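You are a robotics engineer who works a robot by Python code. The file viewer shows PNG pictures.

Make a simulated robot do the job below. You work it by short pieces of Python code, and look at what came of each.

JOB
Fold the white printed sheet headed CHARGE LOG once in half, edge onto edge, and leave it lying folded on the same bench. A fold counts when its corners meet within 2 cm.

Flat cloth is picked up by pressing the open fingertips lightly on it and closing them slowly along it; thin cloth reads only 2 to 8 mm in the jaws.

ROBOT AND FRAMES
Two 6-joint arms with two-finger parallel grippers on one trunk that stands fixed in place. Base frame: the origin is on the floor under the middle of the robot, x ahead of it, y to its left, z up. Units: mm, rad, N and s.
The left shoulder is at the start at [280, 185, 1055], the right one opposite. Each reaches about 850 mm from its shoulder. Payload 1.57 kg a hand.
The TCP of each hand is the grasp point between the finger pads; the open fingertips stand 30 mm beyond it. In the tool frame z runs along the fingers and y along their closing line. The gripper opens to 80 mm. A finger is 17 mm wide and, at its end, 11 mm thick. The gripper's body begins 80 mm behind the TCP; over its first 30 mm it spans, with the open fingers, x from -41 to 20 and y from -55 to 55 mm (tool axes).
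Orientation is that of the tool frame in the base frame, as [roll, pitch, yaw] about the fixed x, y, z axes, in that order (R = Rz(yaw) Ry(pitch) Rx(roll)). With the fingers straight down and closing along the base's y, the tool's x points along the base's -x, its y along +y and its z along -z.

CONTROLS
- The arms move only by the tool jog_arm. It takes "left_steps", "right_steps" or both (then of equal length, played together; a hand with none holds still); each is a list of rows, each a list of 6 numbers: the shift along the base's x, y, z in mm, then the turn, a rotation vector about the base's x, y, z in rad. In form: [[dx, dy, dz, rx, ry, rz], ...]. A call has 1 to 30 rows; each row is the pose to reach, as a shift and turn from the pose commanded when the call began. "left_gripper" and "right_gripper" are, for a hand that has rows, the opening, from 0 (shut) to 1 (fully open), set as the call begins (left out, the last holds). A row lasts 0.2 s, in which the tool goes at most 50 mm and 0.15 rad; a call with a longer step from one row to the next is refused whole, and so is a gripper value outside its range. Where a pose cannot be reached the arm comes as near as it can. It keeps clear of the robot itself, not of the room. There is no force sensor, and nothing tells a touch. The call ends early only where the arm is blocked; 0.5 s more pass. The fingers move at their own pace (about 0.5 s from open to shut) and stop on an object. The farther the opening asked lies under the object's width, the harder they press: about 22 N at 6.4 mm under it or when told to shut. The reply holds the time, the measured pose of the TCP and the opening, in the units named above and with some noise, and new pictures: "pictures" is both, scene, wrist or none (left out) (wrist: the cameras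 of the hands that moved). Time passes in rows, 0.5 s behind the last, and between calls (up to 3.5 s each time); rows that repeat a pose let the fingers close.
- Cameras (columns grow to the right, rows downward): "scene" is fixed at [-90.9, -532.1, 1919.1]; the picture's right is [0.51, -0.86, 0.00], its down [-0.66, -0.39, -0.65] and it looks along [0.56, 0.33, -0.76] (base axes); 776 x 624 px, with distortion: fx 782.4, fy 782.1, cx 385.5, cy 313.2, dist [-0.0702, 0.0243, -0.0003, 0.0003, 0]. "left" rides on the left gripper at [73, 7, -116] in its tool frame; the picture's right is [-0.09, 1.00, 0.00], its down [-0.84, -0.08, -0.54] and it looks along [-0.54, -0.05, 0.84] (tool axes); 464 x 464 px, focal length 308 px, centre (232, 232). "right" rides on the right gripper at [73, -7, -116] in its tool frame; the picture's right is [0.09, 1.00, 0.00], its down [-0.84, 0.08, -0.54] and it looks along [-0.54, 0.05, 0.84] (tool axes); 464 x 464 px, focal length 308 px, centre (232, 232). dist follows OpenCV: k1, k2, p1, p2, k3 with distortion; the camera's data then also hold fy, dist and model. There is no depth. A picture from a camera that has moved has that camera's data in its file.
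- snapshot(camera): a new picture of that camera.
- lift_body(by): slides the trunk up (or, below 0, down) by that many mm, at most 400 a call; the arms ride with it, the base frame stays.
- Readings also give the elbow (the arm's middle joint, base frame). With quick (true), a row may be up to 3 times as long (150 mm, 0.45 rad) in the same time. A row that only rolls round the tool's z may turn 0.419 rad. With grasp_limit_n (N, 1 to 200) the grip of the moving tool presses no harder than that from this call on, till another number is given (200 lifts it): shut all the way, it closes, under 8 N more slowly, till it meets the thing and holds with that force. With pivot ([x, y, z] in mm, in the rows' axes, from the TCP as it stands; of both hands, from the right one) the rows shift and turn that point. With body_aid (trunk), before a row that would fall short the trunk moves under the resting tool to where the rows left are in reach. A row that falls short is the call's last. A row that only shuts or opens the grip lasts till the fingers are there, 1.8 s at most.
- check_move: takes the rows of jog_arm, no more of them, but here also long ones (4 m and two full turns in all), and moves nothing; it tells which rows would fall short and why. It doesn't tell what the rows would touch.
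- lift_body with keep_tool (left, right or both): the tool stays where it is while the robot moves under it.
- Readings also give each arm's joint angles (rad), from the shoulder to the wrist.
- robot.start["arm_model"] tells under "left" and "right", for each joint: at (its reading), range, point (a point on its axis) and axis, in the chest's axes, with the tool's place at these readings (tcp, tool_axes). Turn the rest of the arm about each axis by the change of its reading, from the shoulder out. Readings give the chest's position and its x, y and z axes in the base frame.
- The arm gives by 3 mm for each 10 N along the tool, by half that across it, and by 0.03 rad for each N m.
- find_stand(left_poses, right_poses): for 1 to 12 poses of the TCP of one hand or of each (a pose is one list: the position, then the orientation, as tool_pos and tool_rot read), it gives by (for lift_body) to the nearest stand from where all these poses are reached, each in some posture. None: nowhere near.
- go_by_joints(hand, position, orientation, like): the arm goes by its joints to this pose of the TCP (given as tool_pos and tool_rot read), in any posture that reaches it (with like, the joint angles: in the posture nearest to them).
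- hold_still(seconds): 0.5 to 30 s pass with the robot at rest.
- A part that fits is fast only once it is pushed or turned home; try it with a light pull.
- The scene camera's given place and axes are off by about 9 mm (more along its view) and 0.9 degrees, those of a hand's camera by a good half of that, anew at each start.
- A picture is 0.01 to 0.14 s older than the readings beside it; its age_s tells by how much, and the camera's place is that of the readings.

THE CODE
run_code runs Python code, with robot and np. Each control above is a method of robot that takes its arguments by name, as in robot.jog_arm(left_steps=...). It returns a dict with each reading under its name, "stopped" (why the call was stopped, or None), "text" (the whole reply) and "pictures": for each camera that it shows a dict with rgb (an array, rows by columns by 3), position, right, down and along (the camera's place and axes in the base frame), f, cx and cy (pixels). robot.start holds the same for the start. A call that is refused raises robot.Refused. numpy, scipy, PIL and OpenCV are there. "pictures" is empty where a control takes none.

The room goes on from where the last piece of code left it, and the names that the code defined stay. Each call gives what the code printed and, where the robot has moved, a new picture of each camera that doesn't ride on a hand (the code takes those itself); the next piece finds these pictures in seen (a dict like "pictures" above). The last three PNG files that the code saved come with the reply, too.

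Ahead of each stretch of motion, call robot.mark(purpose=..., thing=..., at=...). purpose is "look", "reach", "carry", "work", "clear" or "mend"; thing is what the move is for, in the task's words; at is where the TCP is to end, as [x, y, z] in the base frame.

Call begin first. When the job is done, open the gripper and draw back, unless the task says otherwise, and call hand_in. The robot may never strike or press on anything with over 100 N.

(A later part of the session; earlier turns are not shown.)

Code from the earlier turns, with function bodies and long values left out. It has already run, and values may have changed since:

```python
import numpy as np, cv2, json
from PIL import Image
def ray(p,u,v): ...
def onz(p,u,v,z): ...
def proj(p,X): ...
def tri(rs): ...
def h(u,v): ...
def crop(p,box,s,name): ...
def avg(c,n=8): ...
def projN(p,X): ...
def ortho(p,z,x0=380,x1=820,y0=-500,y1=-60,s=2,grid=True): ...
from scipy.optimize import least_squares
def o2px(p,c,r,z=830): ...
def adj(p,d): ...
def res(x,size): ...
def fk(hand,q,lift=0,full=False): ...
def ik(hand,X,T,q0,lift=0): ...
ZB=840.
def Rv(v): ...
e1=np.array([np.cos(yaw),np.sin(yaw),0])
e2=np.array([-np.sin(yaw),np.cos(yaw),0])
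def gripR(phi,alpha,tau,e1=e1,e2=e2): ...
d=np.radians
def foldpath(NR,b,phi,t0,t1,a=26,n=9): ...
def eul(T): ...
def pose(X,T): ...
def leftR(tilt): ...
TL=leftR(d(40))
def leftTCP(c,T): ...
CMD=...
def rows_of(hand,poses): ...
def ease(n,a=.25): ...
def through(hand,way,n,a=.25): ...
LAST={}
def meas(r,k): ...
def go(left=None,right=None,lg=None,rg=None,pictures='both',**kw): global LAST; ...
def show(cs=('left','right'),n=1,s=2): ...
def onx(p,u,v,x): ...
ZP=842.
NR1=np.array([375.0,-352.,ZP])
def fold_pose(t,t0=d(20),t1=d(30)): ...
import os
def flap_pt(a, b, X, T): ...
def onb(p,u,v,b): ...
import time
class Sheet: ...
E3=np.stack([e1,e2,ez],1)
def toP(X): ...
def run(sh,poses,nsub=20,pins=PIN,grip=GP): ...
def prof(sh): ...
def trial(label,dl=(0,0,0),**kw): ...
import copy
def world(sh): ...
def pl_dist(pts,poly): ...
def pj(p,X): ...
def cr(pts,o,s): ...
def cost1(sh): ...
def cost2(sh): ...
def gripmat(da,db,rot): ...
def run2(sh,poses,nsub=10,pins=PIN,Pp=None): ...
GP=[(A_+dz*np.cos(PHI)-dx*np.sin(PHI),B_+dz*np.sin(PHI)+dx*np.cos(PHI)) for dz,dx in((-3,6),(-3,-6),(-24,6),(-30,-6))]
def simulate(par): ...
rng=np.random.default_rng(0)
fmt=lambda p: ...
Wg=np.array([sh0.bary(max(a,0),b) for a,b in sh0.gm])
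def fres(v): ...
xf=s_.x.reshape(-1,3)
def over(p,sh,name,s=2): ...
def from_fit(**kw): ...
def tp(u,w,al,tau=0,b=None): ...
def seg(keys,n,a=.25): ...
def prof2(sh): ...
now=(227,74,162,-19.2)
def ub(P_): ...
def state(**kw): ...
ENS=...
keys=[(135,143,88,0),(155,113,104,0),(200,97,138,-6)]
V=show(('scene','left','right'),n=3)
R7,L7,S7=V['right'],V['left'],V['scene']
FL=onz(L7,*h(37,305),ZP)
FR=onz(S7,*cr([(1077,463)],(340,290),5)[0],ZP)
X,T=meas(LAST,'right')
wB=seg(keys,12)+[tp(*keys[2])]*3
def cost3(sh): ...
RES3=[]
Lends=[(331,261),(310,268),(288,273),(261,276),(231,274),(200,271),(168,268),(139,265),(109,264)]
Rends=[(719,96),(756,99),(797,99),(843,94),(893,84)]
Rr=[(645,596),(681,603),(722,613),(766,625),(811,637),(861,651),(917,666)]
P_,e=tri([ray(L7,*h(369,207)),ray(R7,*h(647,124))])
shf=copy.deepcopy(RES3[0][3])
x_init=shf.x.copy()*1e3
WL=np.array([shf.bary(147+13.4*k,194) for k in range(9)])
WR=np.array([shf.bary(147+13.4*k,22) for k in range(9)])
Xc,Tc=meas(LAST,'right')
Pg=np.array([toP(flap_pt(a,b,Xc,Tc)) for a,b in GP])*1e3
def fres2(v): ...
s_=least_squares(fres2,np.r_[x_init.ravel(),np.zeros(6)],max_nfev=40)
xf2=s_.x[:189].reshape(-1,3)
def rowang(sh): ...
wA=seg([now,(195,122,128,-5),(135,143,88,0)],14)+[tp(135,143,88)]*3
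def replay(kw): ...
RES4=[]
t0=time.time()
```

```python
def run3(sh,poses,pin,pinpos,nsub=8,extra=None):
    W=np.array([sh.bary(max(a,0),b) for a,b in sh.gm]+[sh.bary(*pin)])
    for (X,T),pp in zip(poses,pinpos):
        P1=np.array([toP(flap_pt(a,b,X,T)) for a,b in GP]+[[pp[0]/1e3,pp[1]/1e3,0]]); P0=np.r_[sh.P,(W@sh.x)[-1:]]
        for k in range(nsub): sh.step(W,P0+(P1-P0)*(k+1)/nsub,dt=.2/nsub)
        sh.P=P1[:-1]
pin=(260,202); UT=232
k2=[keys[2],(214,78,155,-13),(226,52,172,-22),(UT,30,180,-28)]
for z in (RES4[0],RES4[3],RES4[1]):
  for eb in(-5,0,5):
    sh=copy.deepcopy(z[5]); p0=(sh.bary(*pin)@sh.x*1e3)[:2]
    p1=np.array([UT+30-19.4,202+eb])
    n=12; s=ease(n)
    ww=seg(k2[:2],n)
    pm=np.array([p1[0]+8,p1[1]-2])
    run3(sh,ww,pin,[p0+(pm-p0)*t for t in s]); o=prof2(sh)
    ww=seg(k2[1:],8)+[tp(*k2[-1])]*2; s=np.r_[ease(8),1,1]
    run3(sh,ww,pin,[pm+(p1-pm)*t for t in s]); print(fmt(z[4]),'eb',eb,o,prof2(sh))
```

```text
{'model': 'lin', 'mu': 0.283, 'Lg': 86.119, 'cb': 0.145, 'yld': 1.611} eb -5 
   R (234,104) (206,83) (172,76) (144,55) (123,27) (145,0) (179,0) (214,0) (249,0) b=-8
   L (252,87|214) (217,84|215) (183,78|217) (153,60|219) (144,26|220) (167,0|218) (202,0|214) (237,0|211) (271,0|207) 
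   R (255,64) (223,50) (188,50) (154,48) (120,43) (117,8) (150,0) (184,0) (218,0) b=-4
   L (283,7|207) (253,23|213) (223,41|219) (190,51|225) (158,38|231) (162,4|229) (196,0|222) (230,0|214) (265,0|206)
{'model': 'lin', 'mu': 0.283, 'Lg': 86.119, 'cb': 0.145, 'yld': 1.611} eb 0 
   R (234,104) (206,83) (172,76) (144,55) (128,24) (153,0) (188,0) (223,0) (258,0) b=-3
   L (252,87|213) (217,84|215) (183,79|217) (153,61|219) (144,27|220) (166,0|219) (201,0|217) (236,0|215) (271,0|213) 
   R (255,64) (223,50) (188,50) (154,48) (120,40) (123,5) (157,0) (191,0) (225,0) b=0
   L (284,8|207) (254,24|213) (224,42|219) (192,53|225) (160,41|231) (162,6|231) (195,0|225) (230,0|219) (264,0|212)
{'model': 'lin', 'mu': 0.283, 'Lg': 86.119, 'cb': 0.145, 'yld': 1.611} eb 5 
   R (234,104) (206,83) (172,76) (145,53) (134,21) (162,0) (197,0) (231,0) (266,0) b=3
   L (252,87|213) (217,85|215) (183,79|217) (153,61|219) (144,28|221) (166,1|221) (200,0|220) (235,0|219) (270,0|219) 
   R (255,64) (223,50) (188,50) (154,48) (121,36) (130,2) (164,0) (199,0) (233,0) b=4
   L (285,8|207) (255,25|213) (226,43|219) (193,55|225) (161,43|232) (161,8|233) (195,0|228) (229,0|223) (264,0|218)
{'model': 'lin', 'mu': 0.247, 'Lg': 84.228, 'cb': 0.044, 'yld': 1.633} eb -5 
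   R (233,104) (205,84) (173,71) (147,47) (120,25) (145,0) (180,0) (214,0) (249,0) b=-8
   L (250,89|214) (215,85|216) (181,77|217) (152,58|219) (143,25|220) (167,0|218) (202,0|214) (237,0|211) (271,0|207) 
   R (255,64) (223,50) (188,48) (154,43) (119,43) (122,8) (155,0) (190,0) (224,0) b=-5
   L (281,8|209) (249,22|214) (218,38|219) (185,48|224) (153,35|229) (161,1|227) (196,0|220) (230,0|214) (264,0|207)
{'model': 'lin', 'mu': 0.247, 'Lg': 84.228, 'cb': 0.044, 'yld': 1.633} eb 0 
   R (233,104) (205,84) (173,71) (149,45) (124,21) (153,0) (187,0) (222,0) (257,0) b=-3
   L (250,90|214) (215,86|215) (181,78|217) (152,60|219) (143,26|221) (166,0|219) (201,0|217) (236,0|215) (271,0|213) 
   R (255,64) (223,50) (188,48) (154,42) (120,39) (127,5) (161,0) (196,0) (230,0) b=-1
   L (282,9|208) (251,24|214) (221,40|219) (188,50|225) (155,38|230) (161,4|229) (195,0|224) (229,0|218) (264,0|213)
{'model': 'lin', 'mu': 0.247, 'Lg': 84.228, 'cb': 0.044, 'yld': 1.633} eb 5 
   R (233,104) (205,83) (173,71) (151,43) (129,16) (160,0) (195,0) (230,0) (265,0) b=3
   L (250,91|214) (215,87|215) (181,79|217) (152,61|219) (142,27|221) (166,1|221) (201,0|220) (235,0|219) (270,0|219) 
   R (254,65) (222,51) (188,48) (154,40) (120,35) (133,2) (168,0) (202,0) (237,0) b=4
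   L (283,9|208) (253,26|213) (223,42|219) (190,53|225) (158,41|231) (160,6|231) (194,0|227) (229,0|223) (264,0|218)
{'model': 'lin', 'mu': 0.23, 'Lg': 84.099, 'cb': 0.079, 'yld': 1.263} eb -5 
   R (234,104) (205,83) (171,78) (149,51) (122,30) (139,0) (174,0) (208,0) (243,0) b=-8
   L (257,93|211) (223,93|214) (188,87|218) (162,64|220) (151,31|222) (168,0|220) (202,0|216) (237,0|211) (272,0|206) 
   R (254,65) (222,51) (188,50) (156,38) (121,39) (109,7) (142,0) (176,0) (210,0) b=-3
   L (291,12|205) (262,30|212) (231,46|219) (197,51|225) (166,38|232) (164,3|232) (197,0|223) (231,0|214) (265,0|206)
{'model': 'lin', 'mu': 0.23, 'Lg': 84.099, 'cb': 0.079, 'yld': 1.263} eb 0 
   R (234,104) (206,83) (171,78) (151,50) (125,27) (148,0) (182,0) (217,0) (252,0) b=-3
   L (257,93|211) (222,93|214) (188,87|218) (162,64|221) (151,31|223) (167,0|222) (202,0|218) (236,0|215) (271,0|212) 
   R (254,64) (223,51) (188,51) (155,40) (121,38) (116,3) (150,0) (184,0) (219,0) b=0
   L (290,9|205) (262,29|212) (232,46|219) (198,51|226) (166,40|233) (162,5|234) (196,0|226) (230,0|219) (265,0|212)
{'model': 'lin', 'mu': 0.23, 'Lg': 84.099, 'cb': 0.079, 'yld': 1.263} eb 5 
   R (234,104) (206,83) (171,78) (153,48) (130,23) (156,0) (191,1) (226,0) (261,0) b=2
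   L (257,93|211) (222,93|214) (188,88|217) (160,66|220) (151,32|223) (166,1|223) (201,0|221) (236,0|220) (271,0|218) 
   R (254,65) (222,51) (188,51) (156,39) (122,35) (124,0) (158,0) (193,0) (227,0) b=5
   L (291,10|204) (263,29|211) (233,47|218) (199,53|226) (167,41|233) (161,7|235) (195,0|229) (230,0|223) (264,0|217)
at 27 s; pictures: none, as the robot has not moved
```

```python
def clear(X,T):
    body=min((X+T@[x_,y_,z_])[2] for x_ in(-41,20) for y_ in(-55,55) for z_ in(-80,-110))
    tip=min((X+T@[x_,y_,30])[2] for x_ in(-8.5,8.5) for y_ in(-12,12))
    return body-ZB,tip-ZB
qR=LAST['right_joint angles']
for al,ta in((135,0),(142,-3),(145,-6),(150,-10)):
    k2=[keys[2],(214,76,(al+150)/2,ta/2-2),(226,45,al+4,ta),(UT,12,al,ta)]
    X,T=tp(*k2[-1]); q,e,m=ik('right',X,T,qR); q2,e2_,m2=ik('right',*tp(*k2[-2]),qR)
    print('###',al,ta,'clear',np.round(clear(X,T),1),'ik',round(e,1),round(m,2),round(m2,2))
    for z,eb in((RES4[0],0),(RES4[0],-4),(RES4[0],4),(RES4[1],0)):
        sh=copy.deepcopy(z[5]); p0=(sh.bary(*pin)@sh.x*1e3)[:2]
        p1=np.array([UT+30-19.4,202+eb]); n=12; s=ease(n); pm=np.array([p1[0]+8,p1[1]-2])
        run3(sh,seg(k2[:2],n),pin,[p0+(pm-p0)*t for t in s])
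        s=np.r_[ease(9),1,1]; run3(sh,seg(k2[1:],9)+[tp(*k2[-1])]*2,pin,[pm+(p1-pm)*t for t in s]); print('eb',eb,'under tip',(sh.bary(249.4,70)@sh.x*1e3).round(0),prof2(sh))
```

```text
### 135 0 clear [16.1  1.7] ik 0.0 0.27 0.18
eb 0 under tip [226.  71.  -0.] 
   R (252,34) (228,9) (193,11) (159,19) (125,25) (149,0) (184,0) (219,0) (253,0) b=-1
   L (278,23|209) (246,37|211) (213,50|212) (179,56|214) (150,37|219) (158,3|220) (193,0|218) (228,0|217) (263,0|215)
eb -4 under tip [223.  67.  -0.] 
   R (252,34) (228,9) (194,12) (160,22) (126,30) (144,0) (179,0) (213,0) (248,0) b=-5
   L (276,20|210) (244,34|211) (212,47|212) (178,54|214) (149,35|218) (158,1|218) (193,0|215) (228,0|213) (263,0|211)
eb 4 under tip [229.  74.  -0.] 
   R (252,34) (228,9) (193,11) (158,16) (124,20) (152,0) (187,0) (222,0) (257,0) b=4
   L (280,25|208) (248,40|210) (216,54|211) (182,60|214) (153,42|220) (158,7|222) (192,1|221) (227,0|220) (262,0|219)
eb 0 under tip [226.  71.  -0.] 
   R (250,36) (226,10) (192,6) (157,13) (126,27) (147,0) (182,0) (217,0) (252,0) b=-1
   L (283,7|204) (250,18|208) (217,29|212) (183,37|216) (148,34|220) (158,1|220) (193,0|218) (228,0|217) (263,0|215)
### 142 -3 clear [12.2  1.5] ik 0.0 0.22 0.13
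eb 0 under tip [222.  71.  -0.] 
   R (253,34) (226,11) (192,17) (158,25) (124,30) (142,0) (176,0) (211,0) (246,0) b=-1
   L (281,21|209) (250,37|211) (218,52|213) (184,60|216) (155,42|221) (159,7|223) (193,0|220) (228,0|217) (263,0|214)
eb -4 under tip [218.  68.  -0.] 
   R (253,34) (227,11) (192,17) (159,26) (125,33) (136,0) (171,0) (205,0) (240,0) b=-5
   L (280,20|210) (248,36|211) (217,51|213) (183,58|216) (153,40|221) (160,5|221) (194,0|217) (229,0|214) (263,0|210)
eb 4 under tip [226.  75.  -0.] 
   R (252,34) (226,11) (191,14) (157,20) (123,24) (148,0) (183,0) (218,0) (253,0) b=3
   L (282,21|208) (250,37|210) (219,52|213) (185,59|216) (155,42|222) (159,7|224) (193,1|222) (228,0|221) (263,0|219)
eb 0 under tip [219.  72.  -0.] 
   R (253,34) (226,11) (193,20) (158,21) (125,32) (138,0) (172,0) (207,0) (242,0) b=-1
   L (286,21|207) (255,37|210) (223,52|213) (189,55|217) (158,39|223) (159,5|224) (194,0|221) (229,0|217) (263,0|214)
### 145 -6 clear [14.1  1.6] ik 0.0 0.24 0.14
eb 0 under tip [218.  72.  -0.] 
   R (251,36) (225,13) (191,18) (157,26) (123,32) (136,0) (171,0) (206,0) (241,0) b=-1
   L (283,18|209) (253,34|211) (221,50|214) (188,59|218) (157,42|224) (160,8|225) (194,0|221) (229,0|218) (263,0|214)
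eb -4 under tip [214.  69.  -0.] 
   R (252,36) (225,13) (191,18) (157,27) (123,34) (131,0) (165,0) (200,0) (234,0) b=-5
   L (282,17|209) (251,33|212) (220,48|214) (186,57|218) (156,41|223) (160,6|223) (195,0|219) (229,0|214) (264,0|209)
eb 4 under tip [222.  75.  -0.] 
   R (251,36) (225,13) (190,18) (157,25) (122,29) (142,0) (177,0) (211,0) (246,0) b=3
   L (285,18|208) (254,35|211) (223,51|214) (190,61|217) (160,45|224) (160,10|226) (193,1|224) (228,0|221) (263,0|218)
eb 0 under tip [217.  72.  -0.] 
   R (251,36) (225,13) (190,18) (156,21) (123,33) (135,0) (170,0) (204,0) (239,0) b=-1
   L (287,16|206) (256,32|210) (224,46|214) (190,51|219) (158,38|225) (159,3|225) (194,0|222) (229,0|218) (263,0|214)
### 150 -10 clear [15.6  1.8] ik 0.0 0.24 0.15
eb 0 under tip [214.  73.  -0.] 
   R (250,38) (223,16) (189,20) (155,28) (121,34) (130,0) (164,0) (199,0) (233,0) b=-1
   L (286,13|208) (256,30|211) (225,46|215) (192,57|219) (161,43|226) (161,8|228) (195,0|223) (229,0|218) (264,0|213)
eb -4 under tip [209.  70.  -0.] 
   R (251,37) (224,15) (189,22) (156,30) (122,37) (123,2) (157,0) (192,0) (226,0) b=-4
   L (286,15|208) (254,28|212) (224,46|215) (191,57|220) (160,43|226) (162,8|227) (195,0|221) (230,0|214) (264,0|208)
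eb 4 under tip [217.  76.  -0.] 
   R (250,38) (223,16) (189,20) (155,27) (121,32) (135,0) (170,0) (205,0) (239,0) b=3
   L (287,13|207) (258,31|211) (227,48|215) (194,59|219) (163,45|227) (161,11|229) (194,1|225) (229,0|222) (263,0|218)
eb 0 under tip [210.  74.  -0.] 
   R (251,38) (223,16) (189,23) (155,24) (122,35) (124,0) (159,0) (193,0) (228,0) b=0
   L (291,13|205) (262,31|210) (231,47|215) (197,53|221) (165,42|228) (161,7|230) (195,0|224) (230,0|218) (264,0|213)
at 27 s; pictures: none, as the robot has not moved
```

```python
FLt=np.array([749.5,-182.5,ZP]); ya=d(-12.3); f1=np.array([np.cos(ya),np.sin(ya),0]); f2=np.array([-np.sin(ya),np.cos(ya),0])
def pinR(yw): return Rv([0,0,d(yw)])@Rv(-e2*d(8))@TL
def pinTCP(c,T): return c+8.5*T[:,0]-30*T[:,2]-6*T[:,1]
TP0=pinR(-2); print(TP0.round(2))
cP=FLt-22*f1-14*f2; cP[2]=839.4
XP=pinTCP(cP,TP0); print(cP,XP,ub(cP))
lw=through('left',[(np.array([680,-100,915.]),TL),(XP+[-3,8,16],TP0)],9,a=.3)+[(XP+[-1,3,7],TP0),(XP+[0,0,2],TP0),(XP,TP0)]
print(robot.check_move(left_steps=rows_of('left',lw))['text'])
robot.mark(purpose='mend',thing='white printed sheet headed CHARGE LOG',at=[float(v) for v in XP])
r=go(left=lw,pictures='none')
V=show(('left','right'),n=2)
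```

```text
[[-0.14 -0.99  0.06]
 [-0.76  0.07 -0.65]
 [ 0.64 -0.14 -0.76]]
[ 725.02257195 -191.49196954  839.4       ] [ 727.88051558 -178.88664768  868.40324152] [344.4 172.3]
every row is in reach
left t 30.0 [ 726.  -178.6  868.7] err [-1.9  0.3  0.3] [-0.003  0.004 -0.002] open 0.2 [-0.464, 0.862, 0.0, 1.587, 1.196, 0.642, 0.932]
right t 30.0 [ 591.8 -307.9  957.8] err [0.3 0.6 1.2] [ 0.001  0.002 -0.002] open 1.7 [0.576, 0.794, 0.0, 1.518, 0.304, 1.731, 1.285]
at 30 s; pictures: scene, left.png, right.png
```

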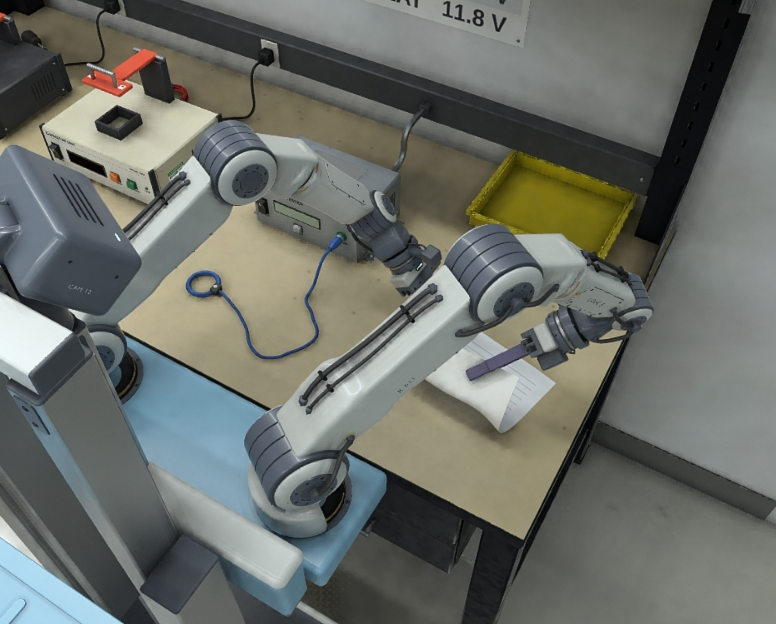

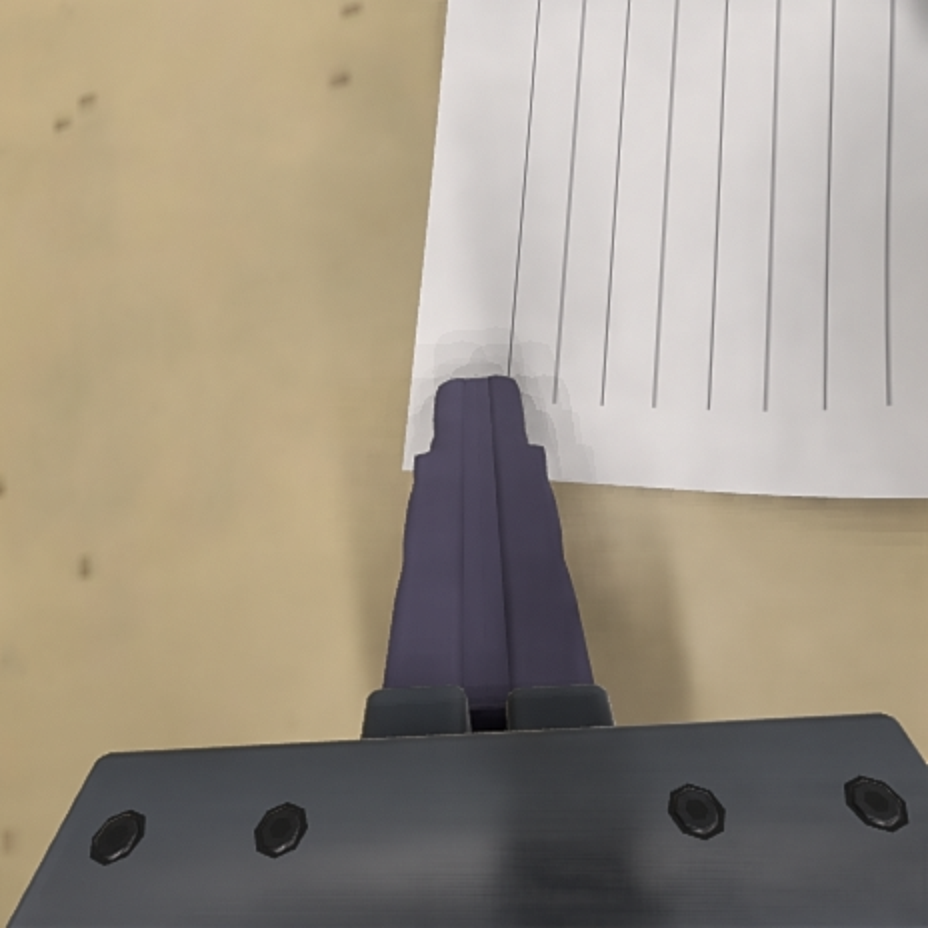

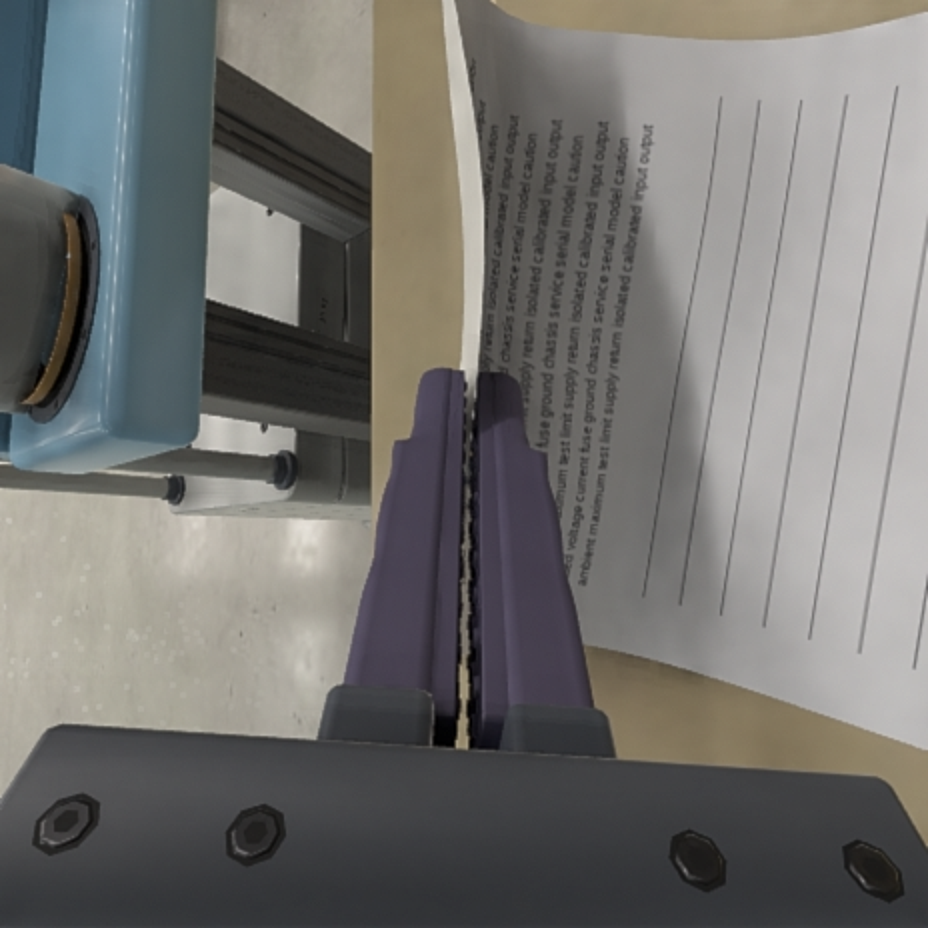

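```python
def pinpose(u,b,yw,z=838.3):
    c=NR1+e1*u+e2*b; c[2]=z; T=pinR(yw); return pinTCP(c,T),T
pa=np.array([*ub(cP),-2]); pb=np.array([251,202,7.5])
n=13; s=ease(n-1)
lw=[pinpose(*pa)]+[pinpose(*(pa+(pb-pa)*t)) for t in s]
kB=(214,76,142,-2)
rw=[tp(*keys[2])]+seg([keys[2],kB],n-1)
print(robot.check_move(left_steps=rows_of('left',lw),right_steps=rows_of('right',rw))['text'])
robot.mark(purpose='work',thing='white printed sheet headed CHARGE LOG',at=[float(v) for v in rw[-1][0]])
r=go(left=lw,right=rw,pictures='none')
V=show(('scene','left','right'),n=3); os.remove('scene.png'); crop(V['scene'],(340,290,560,470),5,'a.png')
```

```text
every row is in reach
left t 33.0 [ 634.  -145.5  870.9] err [0.5 0.3 3.6] [-0.005 -0.008 -0.004] open 0.2 [-0.538, 0.642, 0.0, 2.114, 1.899, 0.503, 0.346]
right t 33.0 [ 607.1 -307.6  935. ] err [-0.9  1.6  2. ] [0.001 0.005 0.001] open 1.7 [0.541, 0.96, 0.0, 1.342, 0.293, 1.857, 1.349]
at 33 s; pictures: scene, left.png, right.png, a.png
```

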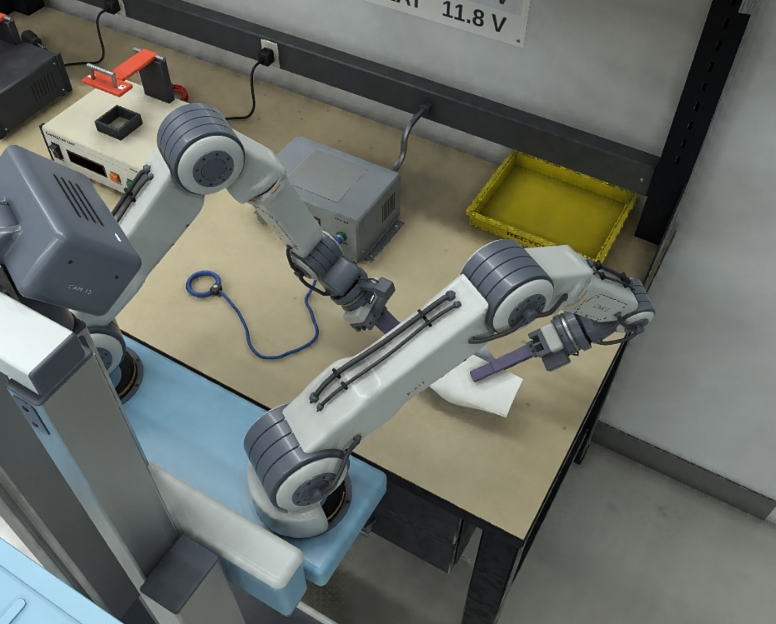

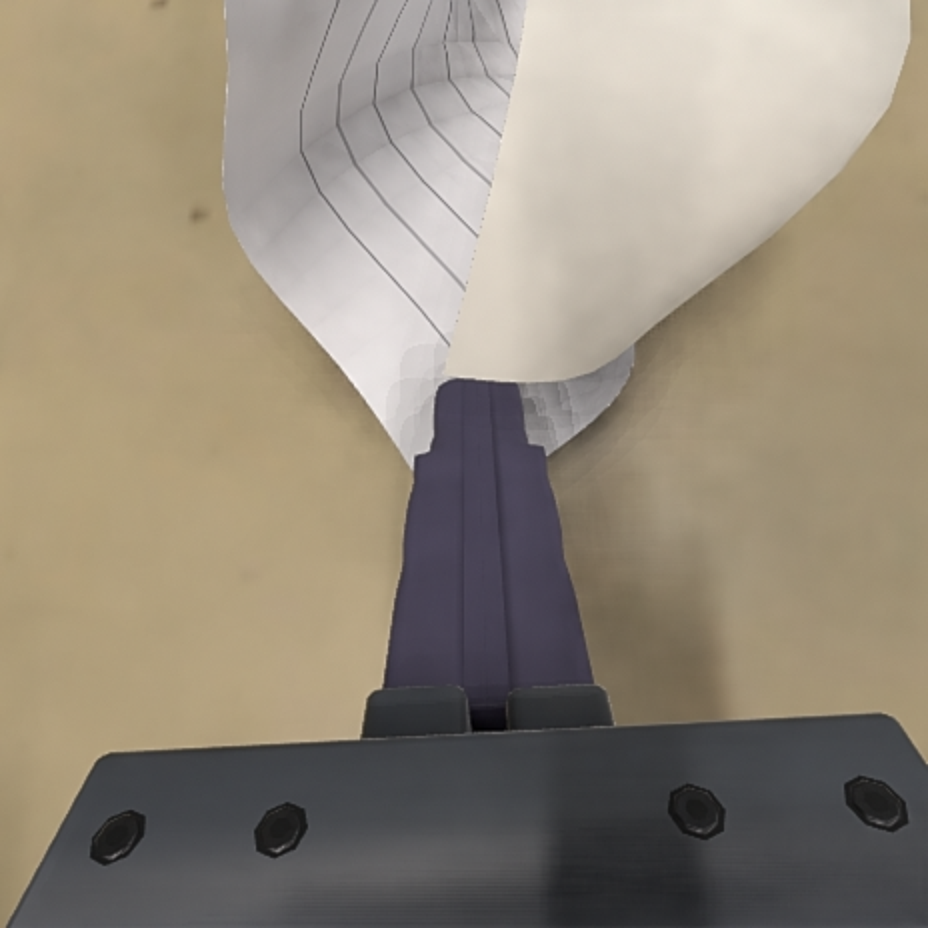

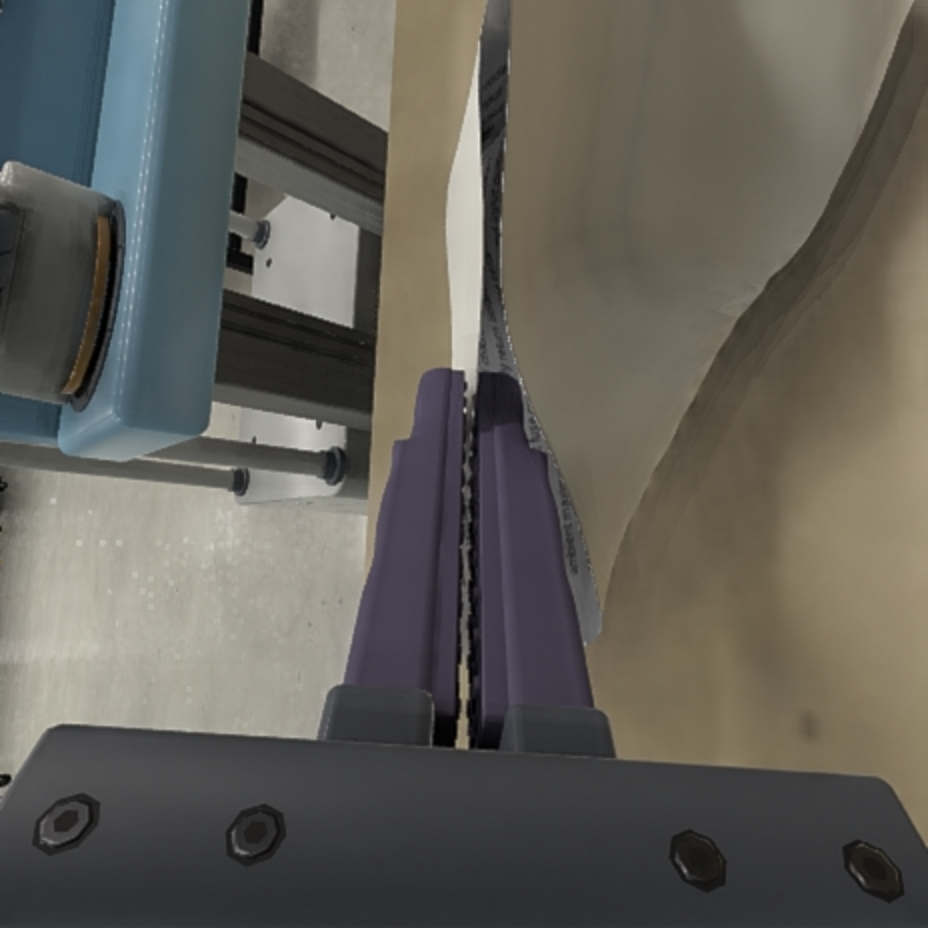

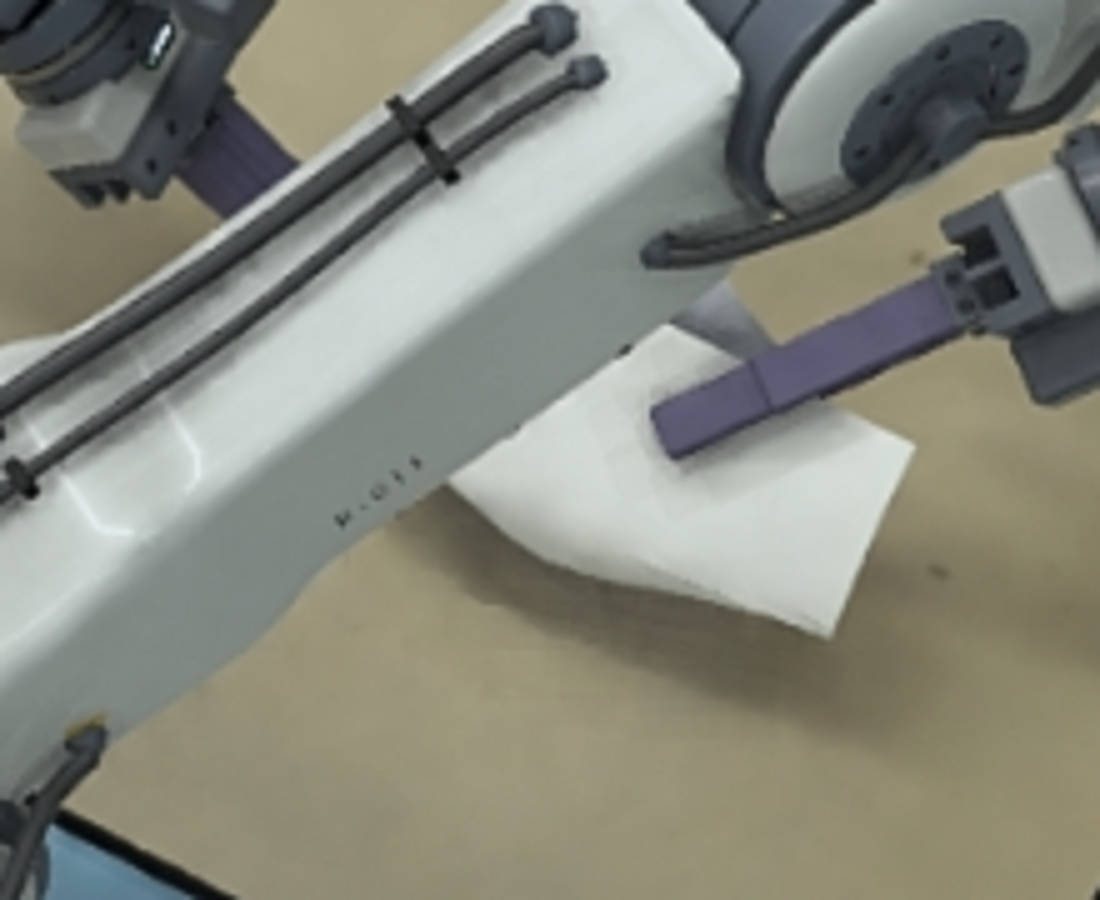

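```python
R8,L8,S8=V['right'],V['left'],V['scene']
print('far edge on bench',[ub(onz(L8,*h(*q),ZP)) for q in((415,470),(330,350),(245,255))],'left edge',[ub(onz(L8,*h(*q),ZP)) for q in((550,456),(610,410))])
def from_fit2(diag=1,ks=8e3,th_set=None,**kw):
    sh=Sheet(diag=diag,ks=ks,**kw); sh.x=xf2/1e3; sh.x[:,2]=np.maximum(sh.x[:,2],0); sh.th=sh.ang(sh.x)[0]; sh.gm=gripmat(0,0,0)
    if sh.yld: sh.th0=np.sign(sh.th)*np.maximum(0,np.abs(sh.th)-sh.yld)
    for k,(a,b,_,_) in enumerate(sh.H):
        if a//7==b//7 and a//7 in th_set: sh.th0[k]=th_set[a//7]
    sh.P=np.array([sh.bary(max(a,0),b) for a,b in sh.gm])@sh.x; return sh
pin=(252,204.5)
for diag in(1,0,2):
  for kw in(dict(model='lin',yld=.5,Lg=60,mu=.3),dict(model='lin',yld=1.,Lg=80,mu=.3),dict(model='sin',Lg=70,mu=.3),dict(model='lin',yld=.5,Lg=70,mu=1.)):
    sh=from_fit2(diag=diag,th_set={5:.45,2:.3,3:-.1},**kw); run2(sh,[tp(*keys[2])]*2,pins=[])
    p0=(sh.bary(*pin)@sh.x*1e3)[:2]; p1=np.array([251,202])
    run3(sh,rw+[rw[-1]]*2,pin,[p0]+[p0+(p1-p0)*t for t in np.r_[ease(12),1,1]]); print(diag,kw,p0.round(),prof2(sh))
```

```text
far edge on bench [array([273.6, 214.4]), array([301.9, 180. ]), array([332.7, 149.6])] left edge [array([236.6, 209.4]), array([221.4, 196.8])]
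1 {'model': 'lin', 'yld': 0.5, 'Lg': 60, 'mu': 0.3} [338. 175.] 
   R (237,95) (210,73) (177,63) (143,52) (140,17) (170,0) (205,0) (240,0) (275,0) b=-3
   L (250,72|214) (216,63|214) (181,57|215) (148,48|216) (142,13|216) (174,0|215) (209,0|214) (244,0|214) (279,0|213)
1 {'model': 'lin', 'yld': 1.0, 'Lg': 80, 'mu': 0.3} [338. 175.] 
   R (237,96) (210,73) (176,67) (143,54) (136,20) (164,0) (199,0) (234,0) (269,0) b=-4
   L (244,95|214) (209,92|215) (175,86|215) (151,60|217) (150,25|218) (174,0|217) (209,0|215) (244,0|214) (279,0|212)
1 {'model': 'sin', 'Lg': 70, 'mu': 0.3} [338. 175.] 
   R (237,96) (210,73) (176,66) (144,52) (135,18) (165,0) (200,0) (235,0) (270,0) b=-3
   L (244,93|215) (209,87|215) (175,81|216) (150,57|217) (147,22|218) (174,0|217) (209,0|215) (244,0|214) (279,0|212)
1 {'model': 'lin', 'yld': 0.5, 'Lg': 70, 'mu': 1.0} [338. 175.] 
   R (237,96) (210,73) (176,66) (142,58) (144,23) (171,0) (206,0) (241,0) (275,0) b=-3
   L (245,81|215) (211,73|215) (177,66|216) (145,52|216) (143,17|215) (174,0|215) (209,0|214) (244,0|214) (279,0|213)
0 {'model': 'lin', 'yld': 0.5, 'Lg': 60, 'mu': 0.3} [336. 176.] 
   R (240,92) (213,70) (179,61) (147,48) (144,13) (177,1) (212,0) (247,0) (281,0) b=-2
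   L (251,59|211) (217,51|212) (183,44|213) (150,33|214) (139,0|212) (174,0|212) (208,1|213) (243,0|213) (278,0|214)
0 {'model': 'lin', 'yld': 1.0, 'Lg': 80, 'mu': 0.3} [336. 184.] 
   R (240,92) (211,73) (176,73) (145,57) (145,22) (172,0) (207,0) (241,0) (276,0) b=-3
   L (245,78|214) (211,74|215) (176,70|215) (146,53|215) (144,18|215) (174,0|214) (209,0|214) (244,0|214) (279,0|213)
0 {'model': 'sin', 'Lg': 70, 'mu': 0.3} [337. 180.] 
   R (239,93) (210,74) (175,72) (145,54) (142,20) (171,0) (206,0) (241,0) (276,0) b=-3
   L (247,75|214) (213,71|215) (178,65|216) (148,47|216) (141,13|215) (174,0|214) (209,0|214) (244,0|214) (279,0|213)
0 {'model': 'lin', 'yld': 0.5, 'Lg': 70, 'mu': 1.0} [337. 175.] 
   R (242,90) (215,69) (180,66) (147,54) (152,19) (183,3) (218,1) (253,0) (288,0) b=-1
   L (247,58|211) (212,52|212) (178,46|212) (145,34|211) (139,0|208) (173,0|210) (208,3|212) (243,0|213) (278,0|215)
2 {'model': 'lin', 'yld': 0.5, 'Lg': 60, 'mu': 0.3} [338. 175.] 
   R (238,95) (210,74) (178,58) (146,45) (139,11) (173,0) (207,0) (242,0) (277,0) b=-3
   L (256,56|209) (223,46|211) (189,37|213) (155,31|215) (139,0|214) (174,0|214) (209,2|214) (244,0|214) (278,0|213)
2 {'model': 'lin', 'yld': 1.0, 'Lg': 80, 'mu': 0.3} [338. 176.] 
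   R (239,93) (209,74) (175,72) (143,57) (139,22) (166,0) (201,0) (236,0) (271,0) b=-3
   L (247,84|214) (212,82|215) (178,79|216) (150,57|217) (147,22|217) (174,0|216) (209,0|215) (244,0|214) (279,0|213)
2 {'model': 'sin', 'Lg': 70, 'mu': 0.3} [338. 175.] 
   R (239,93) (209,74) (175,70) (144,54) (138,19) (167,0) (202,0) (237,0) (272,0) b=-3
   L (247,82|215) (212,78|216) (177,74|216) (150,52|217) (144,18|217) (174,0|216) (209,0|215) (244,0|214) (279,0|213)
2 {'model': 'lin', 'yld': 0.5, 'Lg': 70, 'mu': 1.0} [338. 175.] 
   R (239,94) (209,75) (175,67) (145,50) (159,18) (191,5) (226,2) (261,2) (295,4) b=2
   L (246,79|215) (214,65|215) (182,52|215) (151,35|215) (155,0|213) (190,5|213) (219,25|212) (242,-1|213) (277,0|216)
at 33 s; pictures: none, as the robot has not moved
```

```python
V=show(('scene','left','right'),n=12)
for f in('scene','right','left'): os.remove(f+'.png')
R8,L8,S8=V['right'],V['left'],V['scene']
def enh(p,box,s,name,lo,hi):
    a=p['rgb'][box[1]:box[3],box[0]:box[2]].astype(float); a=np.clip((a-lo)/(hi-lo),0,1)*255
    Image.fromarray(a.astype(np.uint8)).resize((a.shape[1]*s,a.shape[0]*s),Image.BICUBIC).save(name)
enh(L8,(100,0,464,260),4,'a.png',140,245); enh(R8,(200,0,464,360),4,'b.png',40,190); enh(S8,(410,330,540,430),9,'c.png',130,240)
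```

```text
at 33 s; pictures: a.png, b.png, c.png
```

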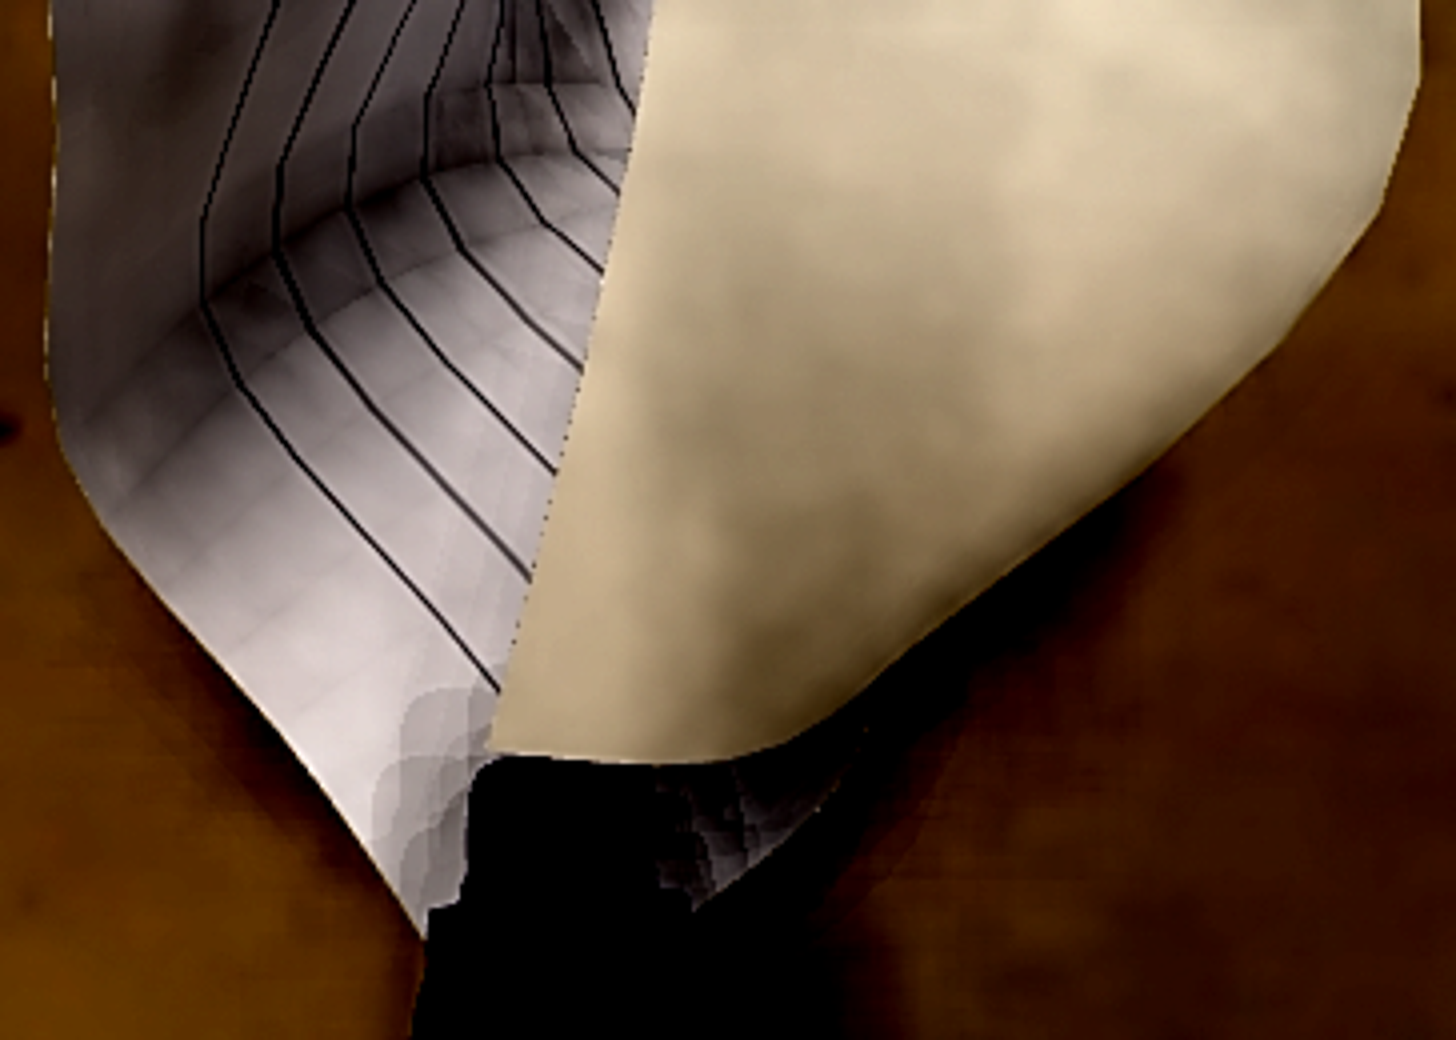

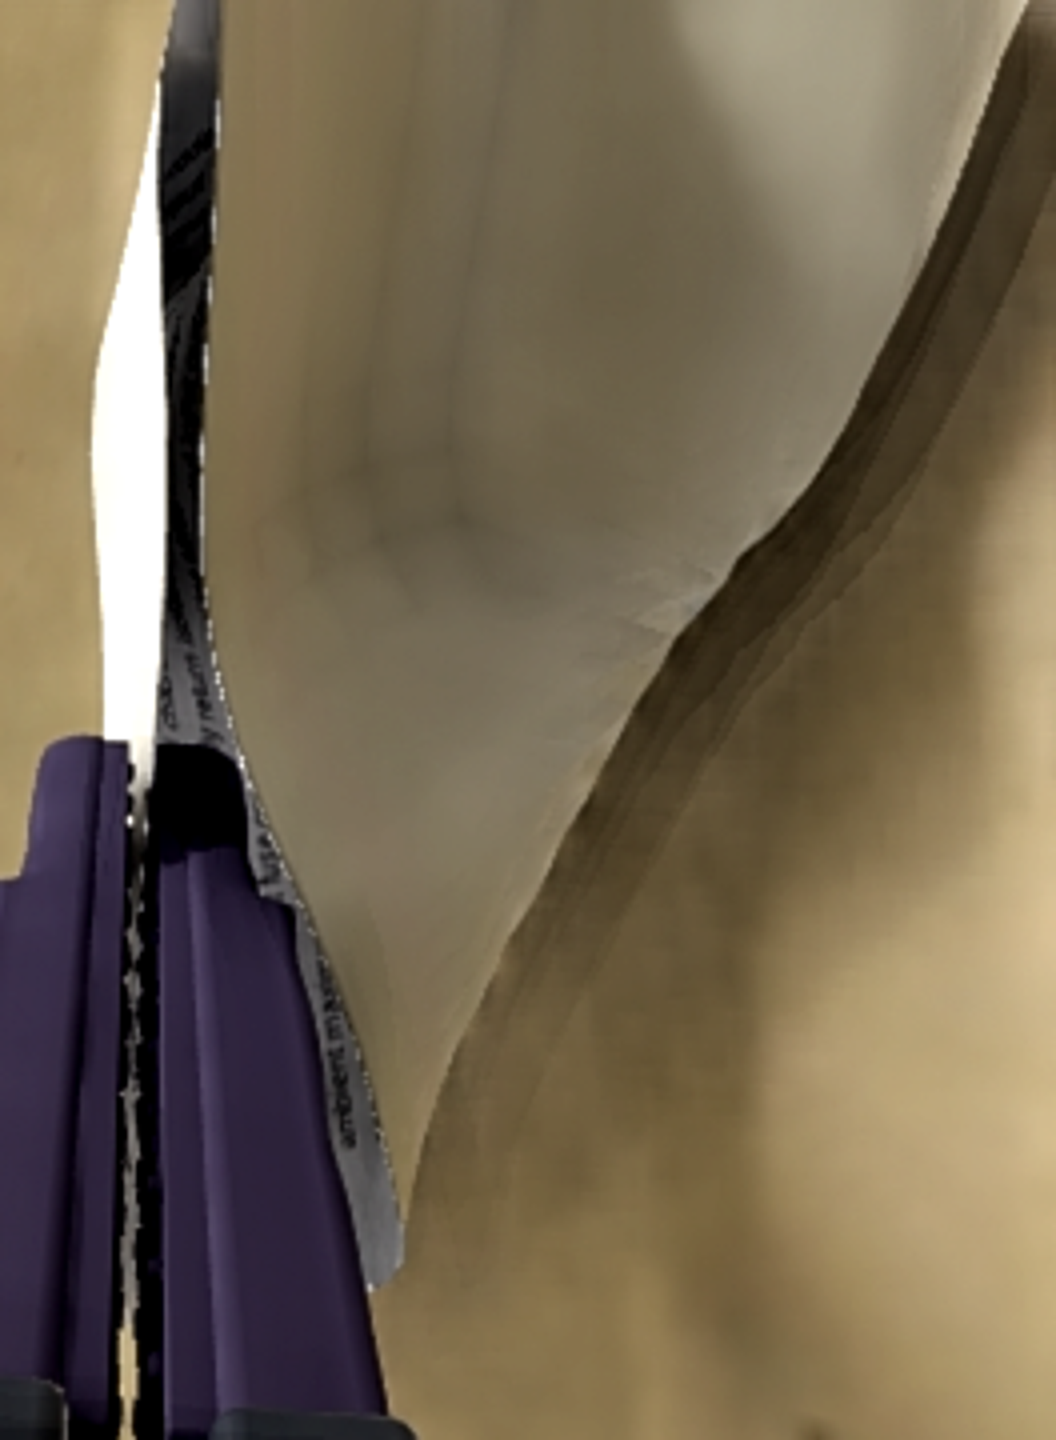

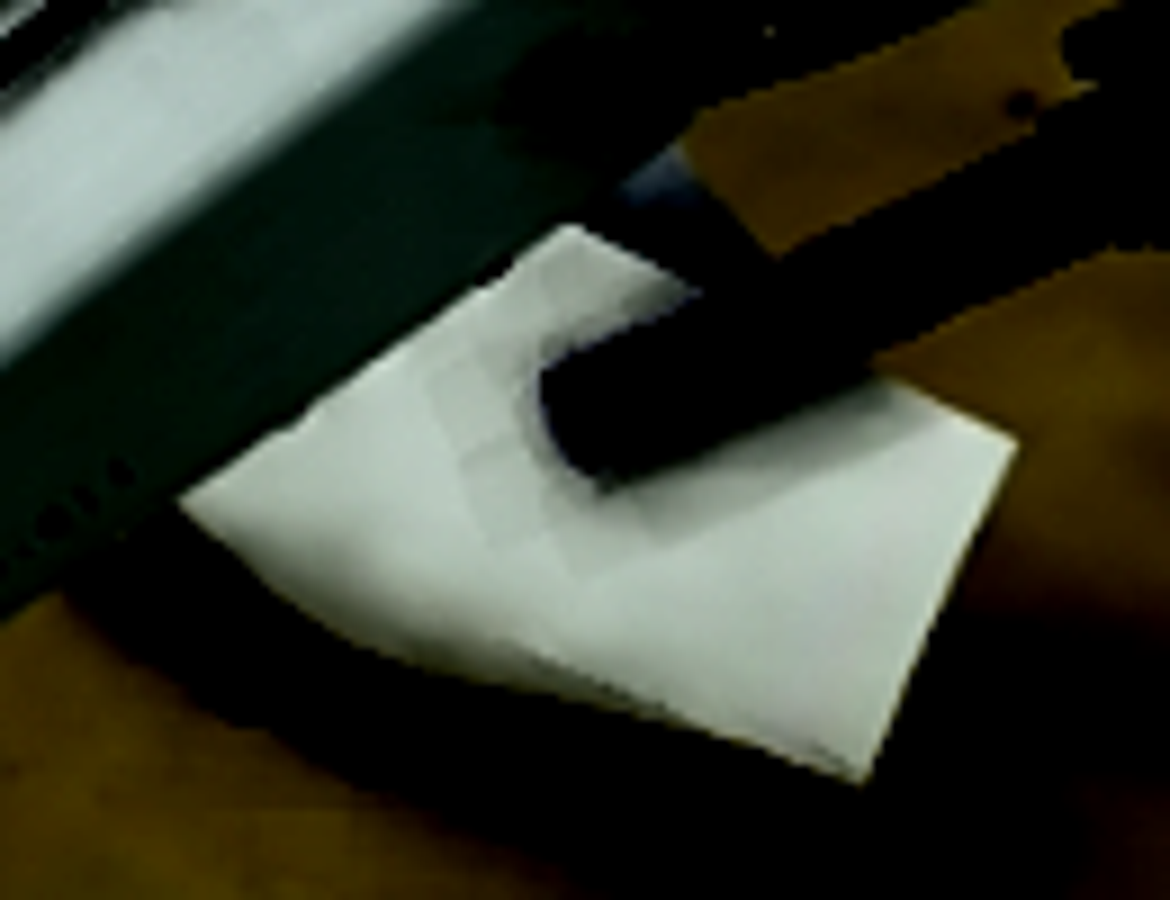

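```python
X0,T0=CMD['left']
robot.mark(purpose='mend',thing='white printed sheet headed CHARGE LOG',at=[float(v) for v in X0+[0,4,16]])
r=go(left=[(X0+np.array([0,y_,z_]),T0) for y_,z_ in((0,4),(1,9),(3,14),(4,16))],pictures='none')
V=show(('scene','left','right'),n=3); os.remove('scene.png'); crop(V['scene'],(340,290,560,470),5,'a.png')
```

```text
left t 34.1 [ 632.3 -140.9  882.7] err [-1.2  0.9 -0.6] [ 0.002 -0.004 -0.004] open 0.2 [-0.531, 0.602, 0.0, 2.122, 1.817, 0.49, 0.428]
right t 34.1 [ 607.3 -307.7  934.8] err [-0.7  1.5  1.8] [0.001 0.004 0.003] open 1.7 [0.541, 0.96, 0.0, 1.342, 0.293, 1.855, 1.349]
at 35 s; pictures: scene, left.png, right.png, a.png
```

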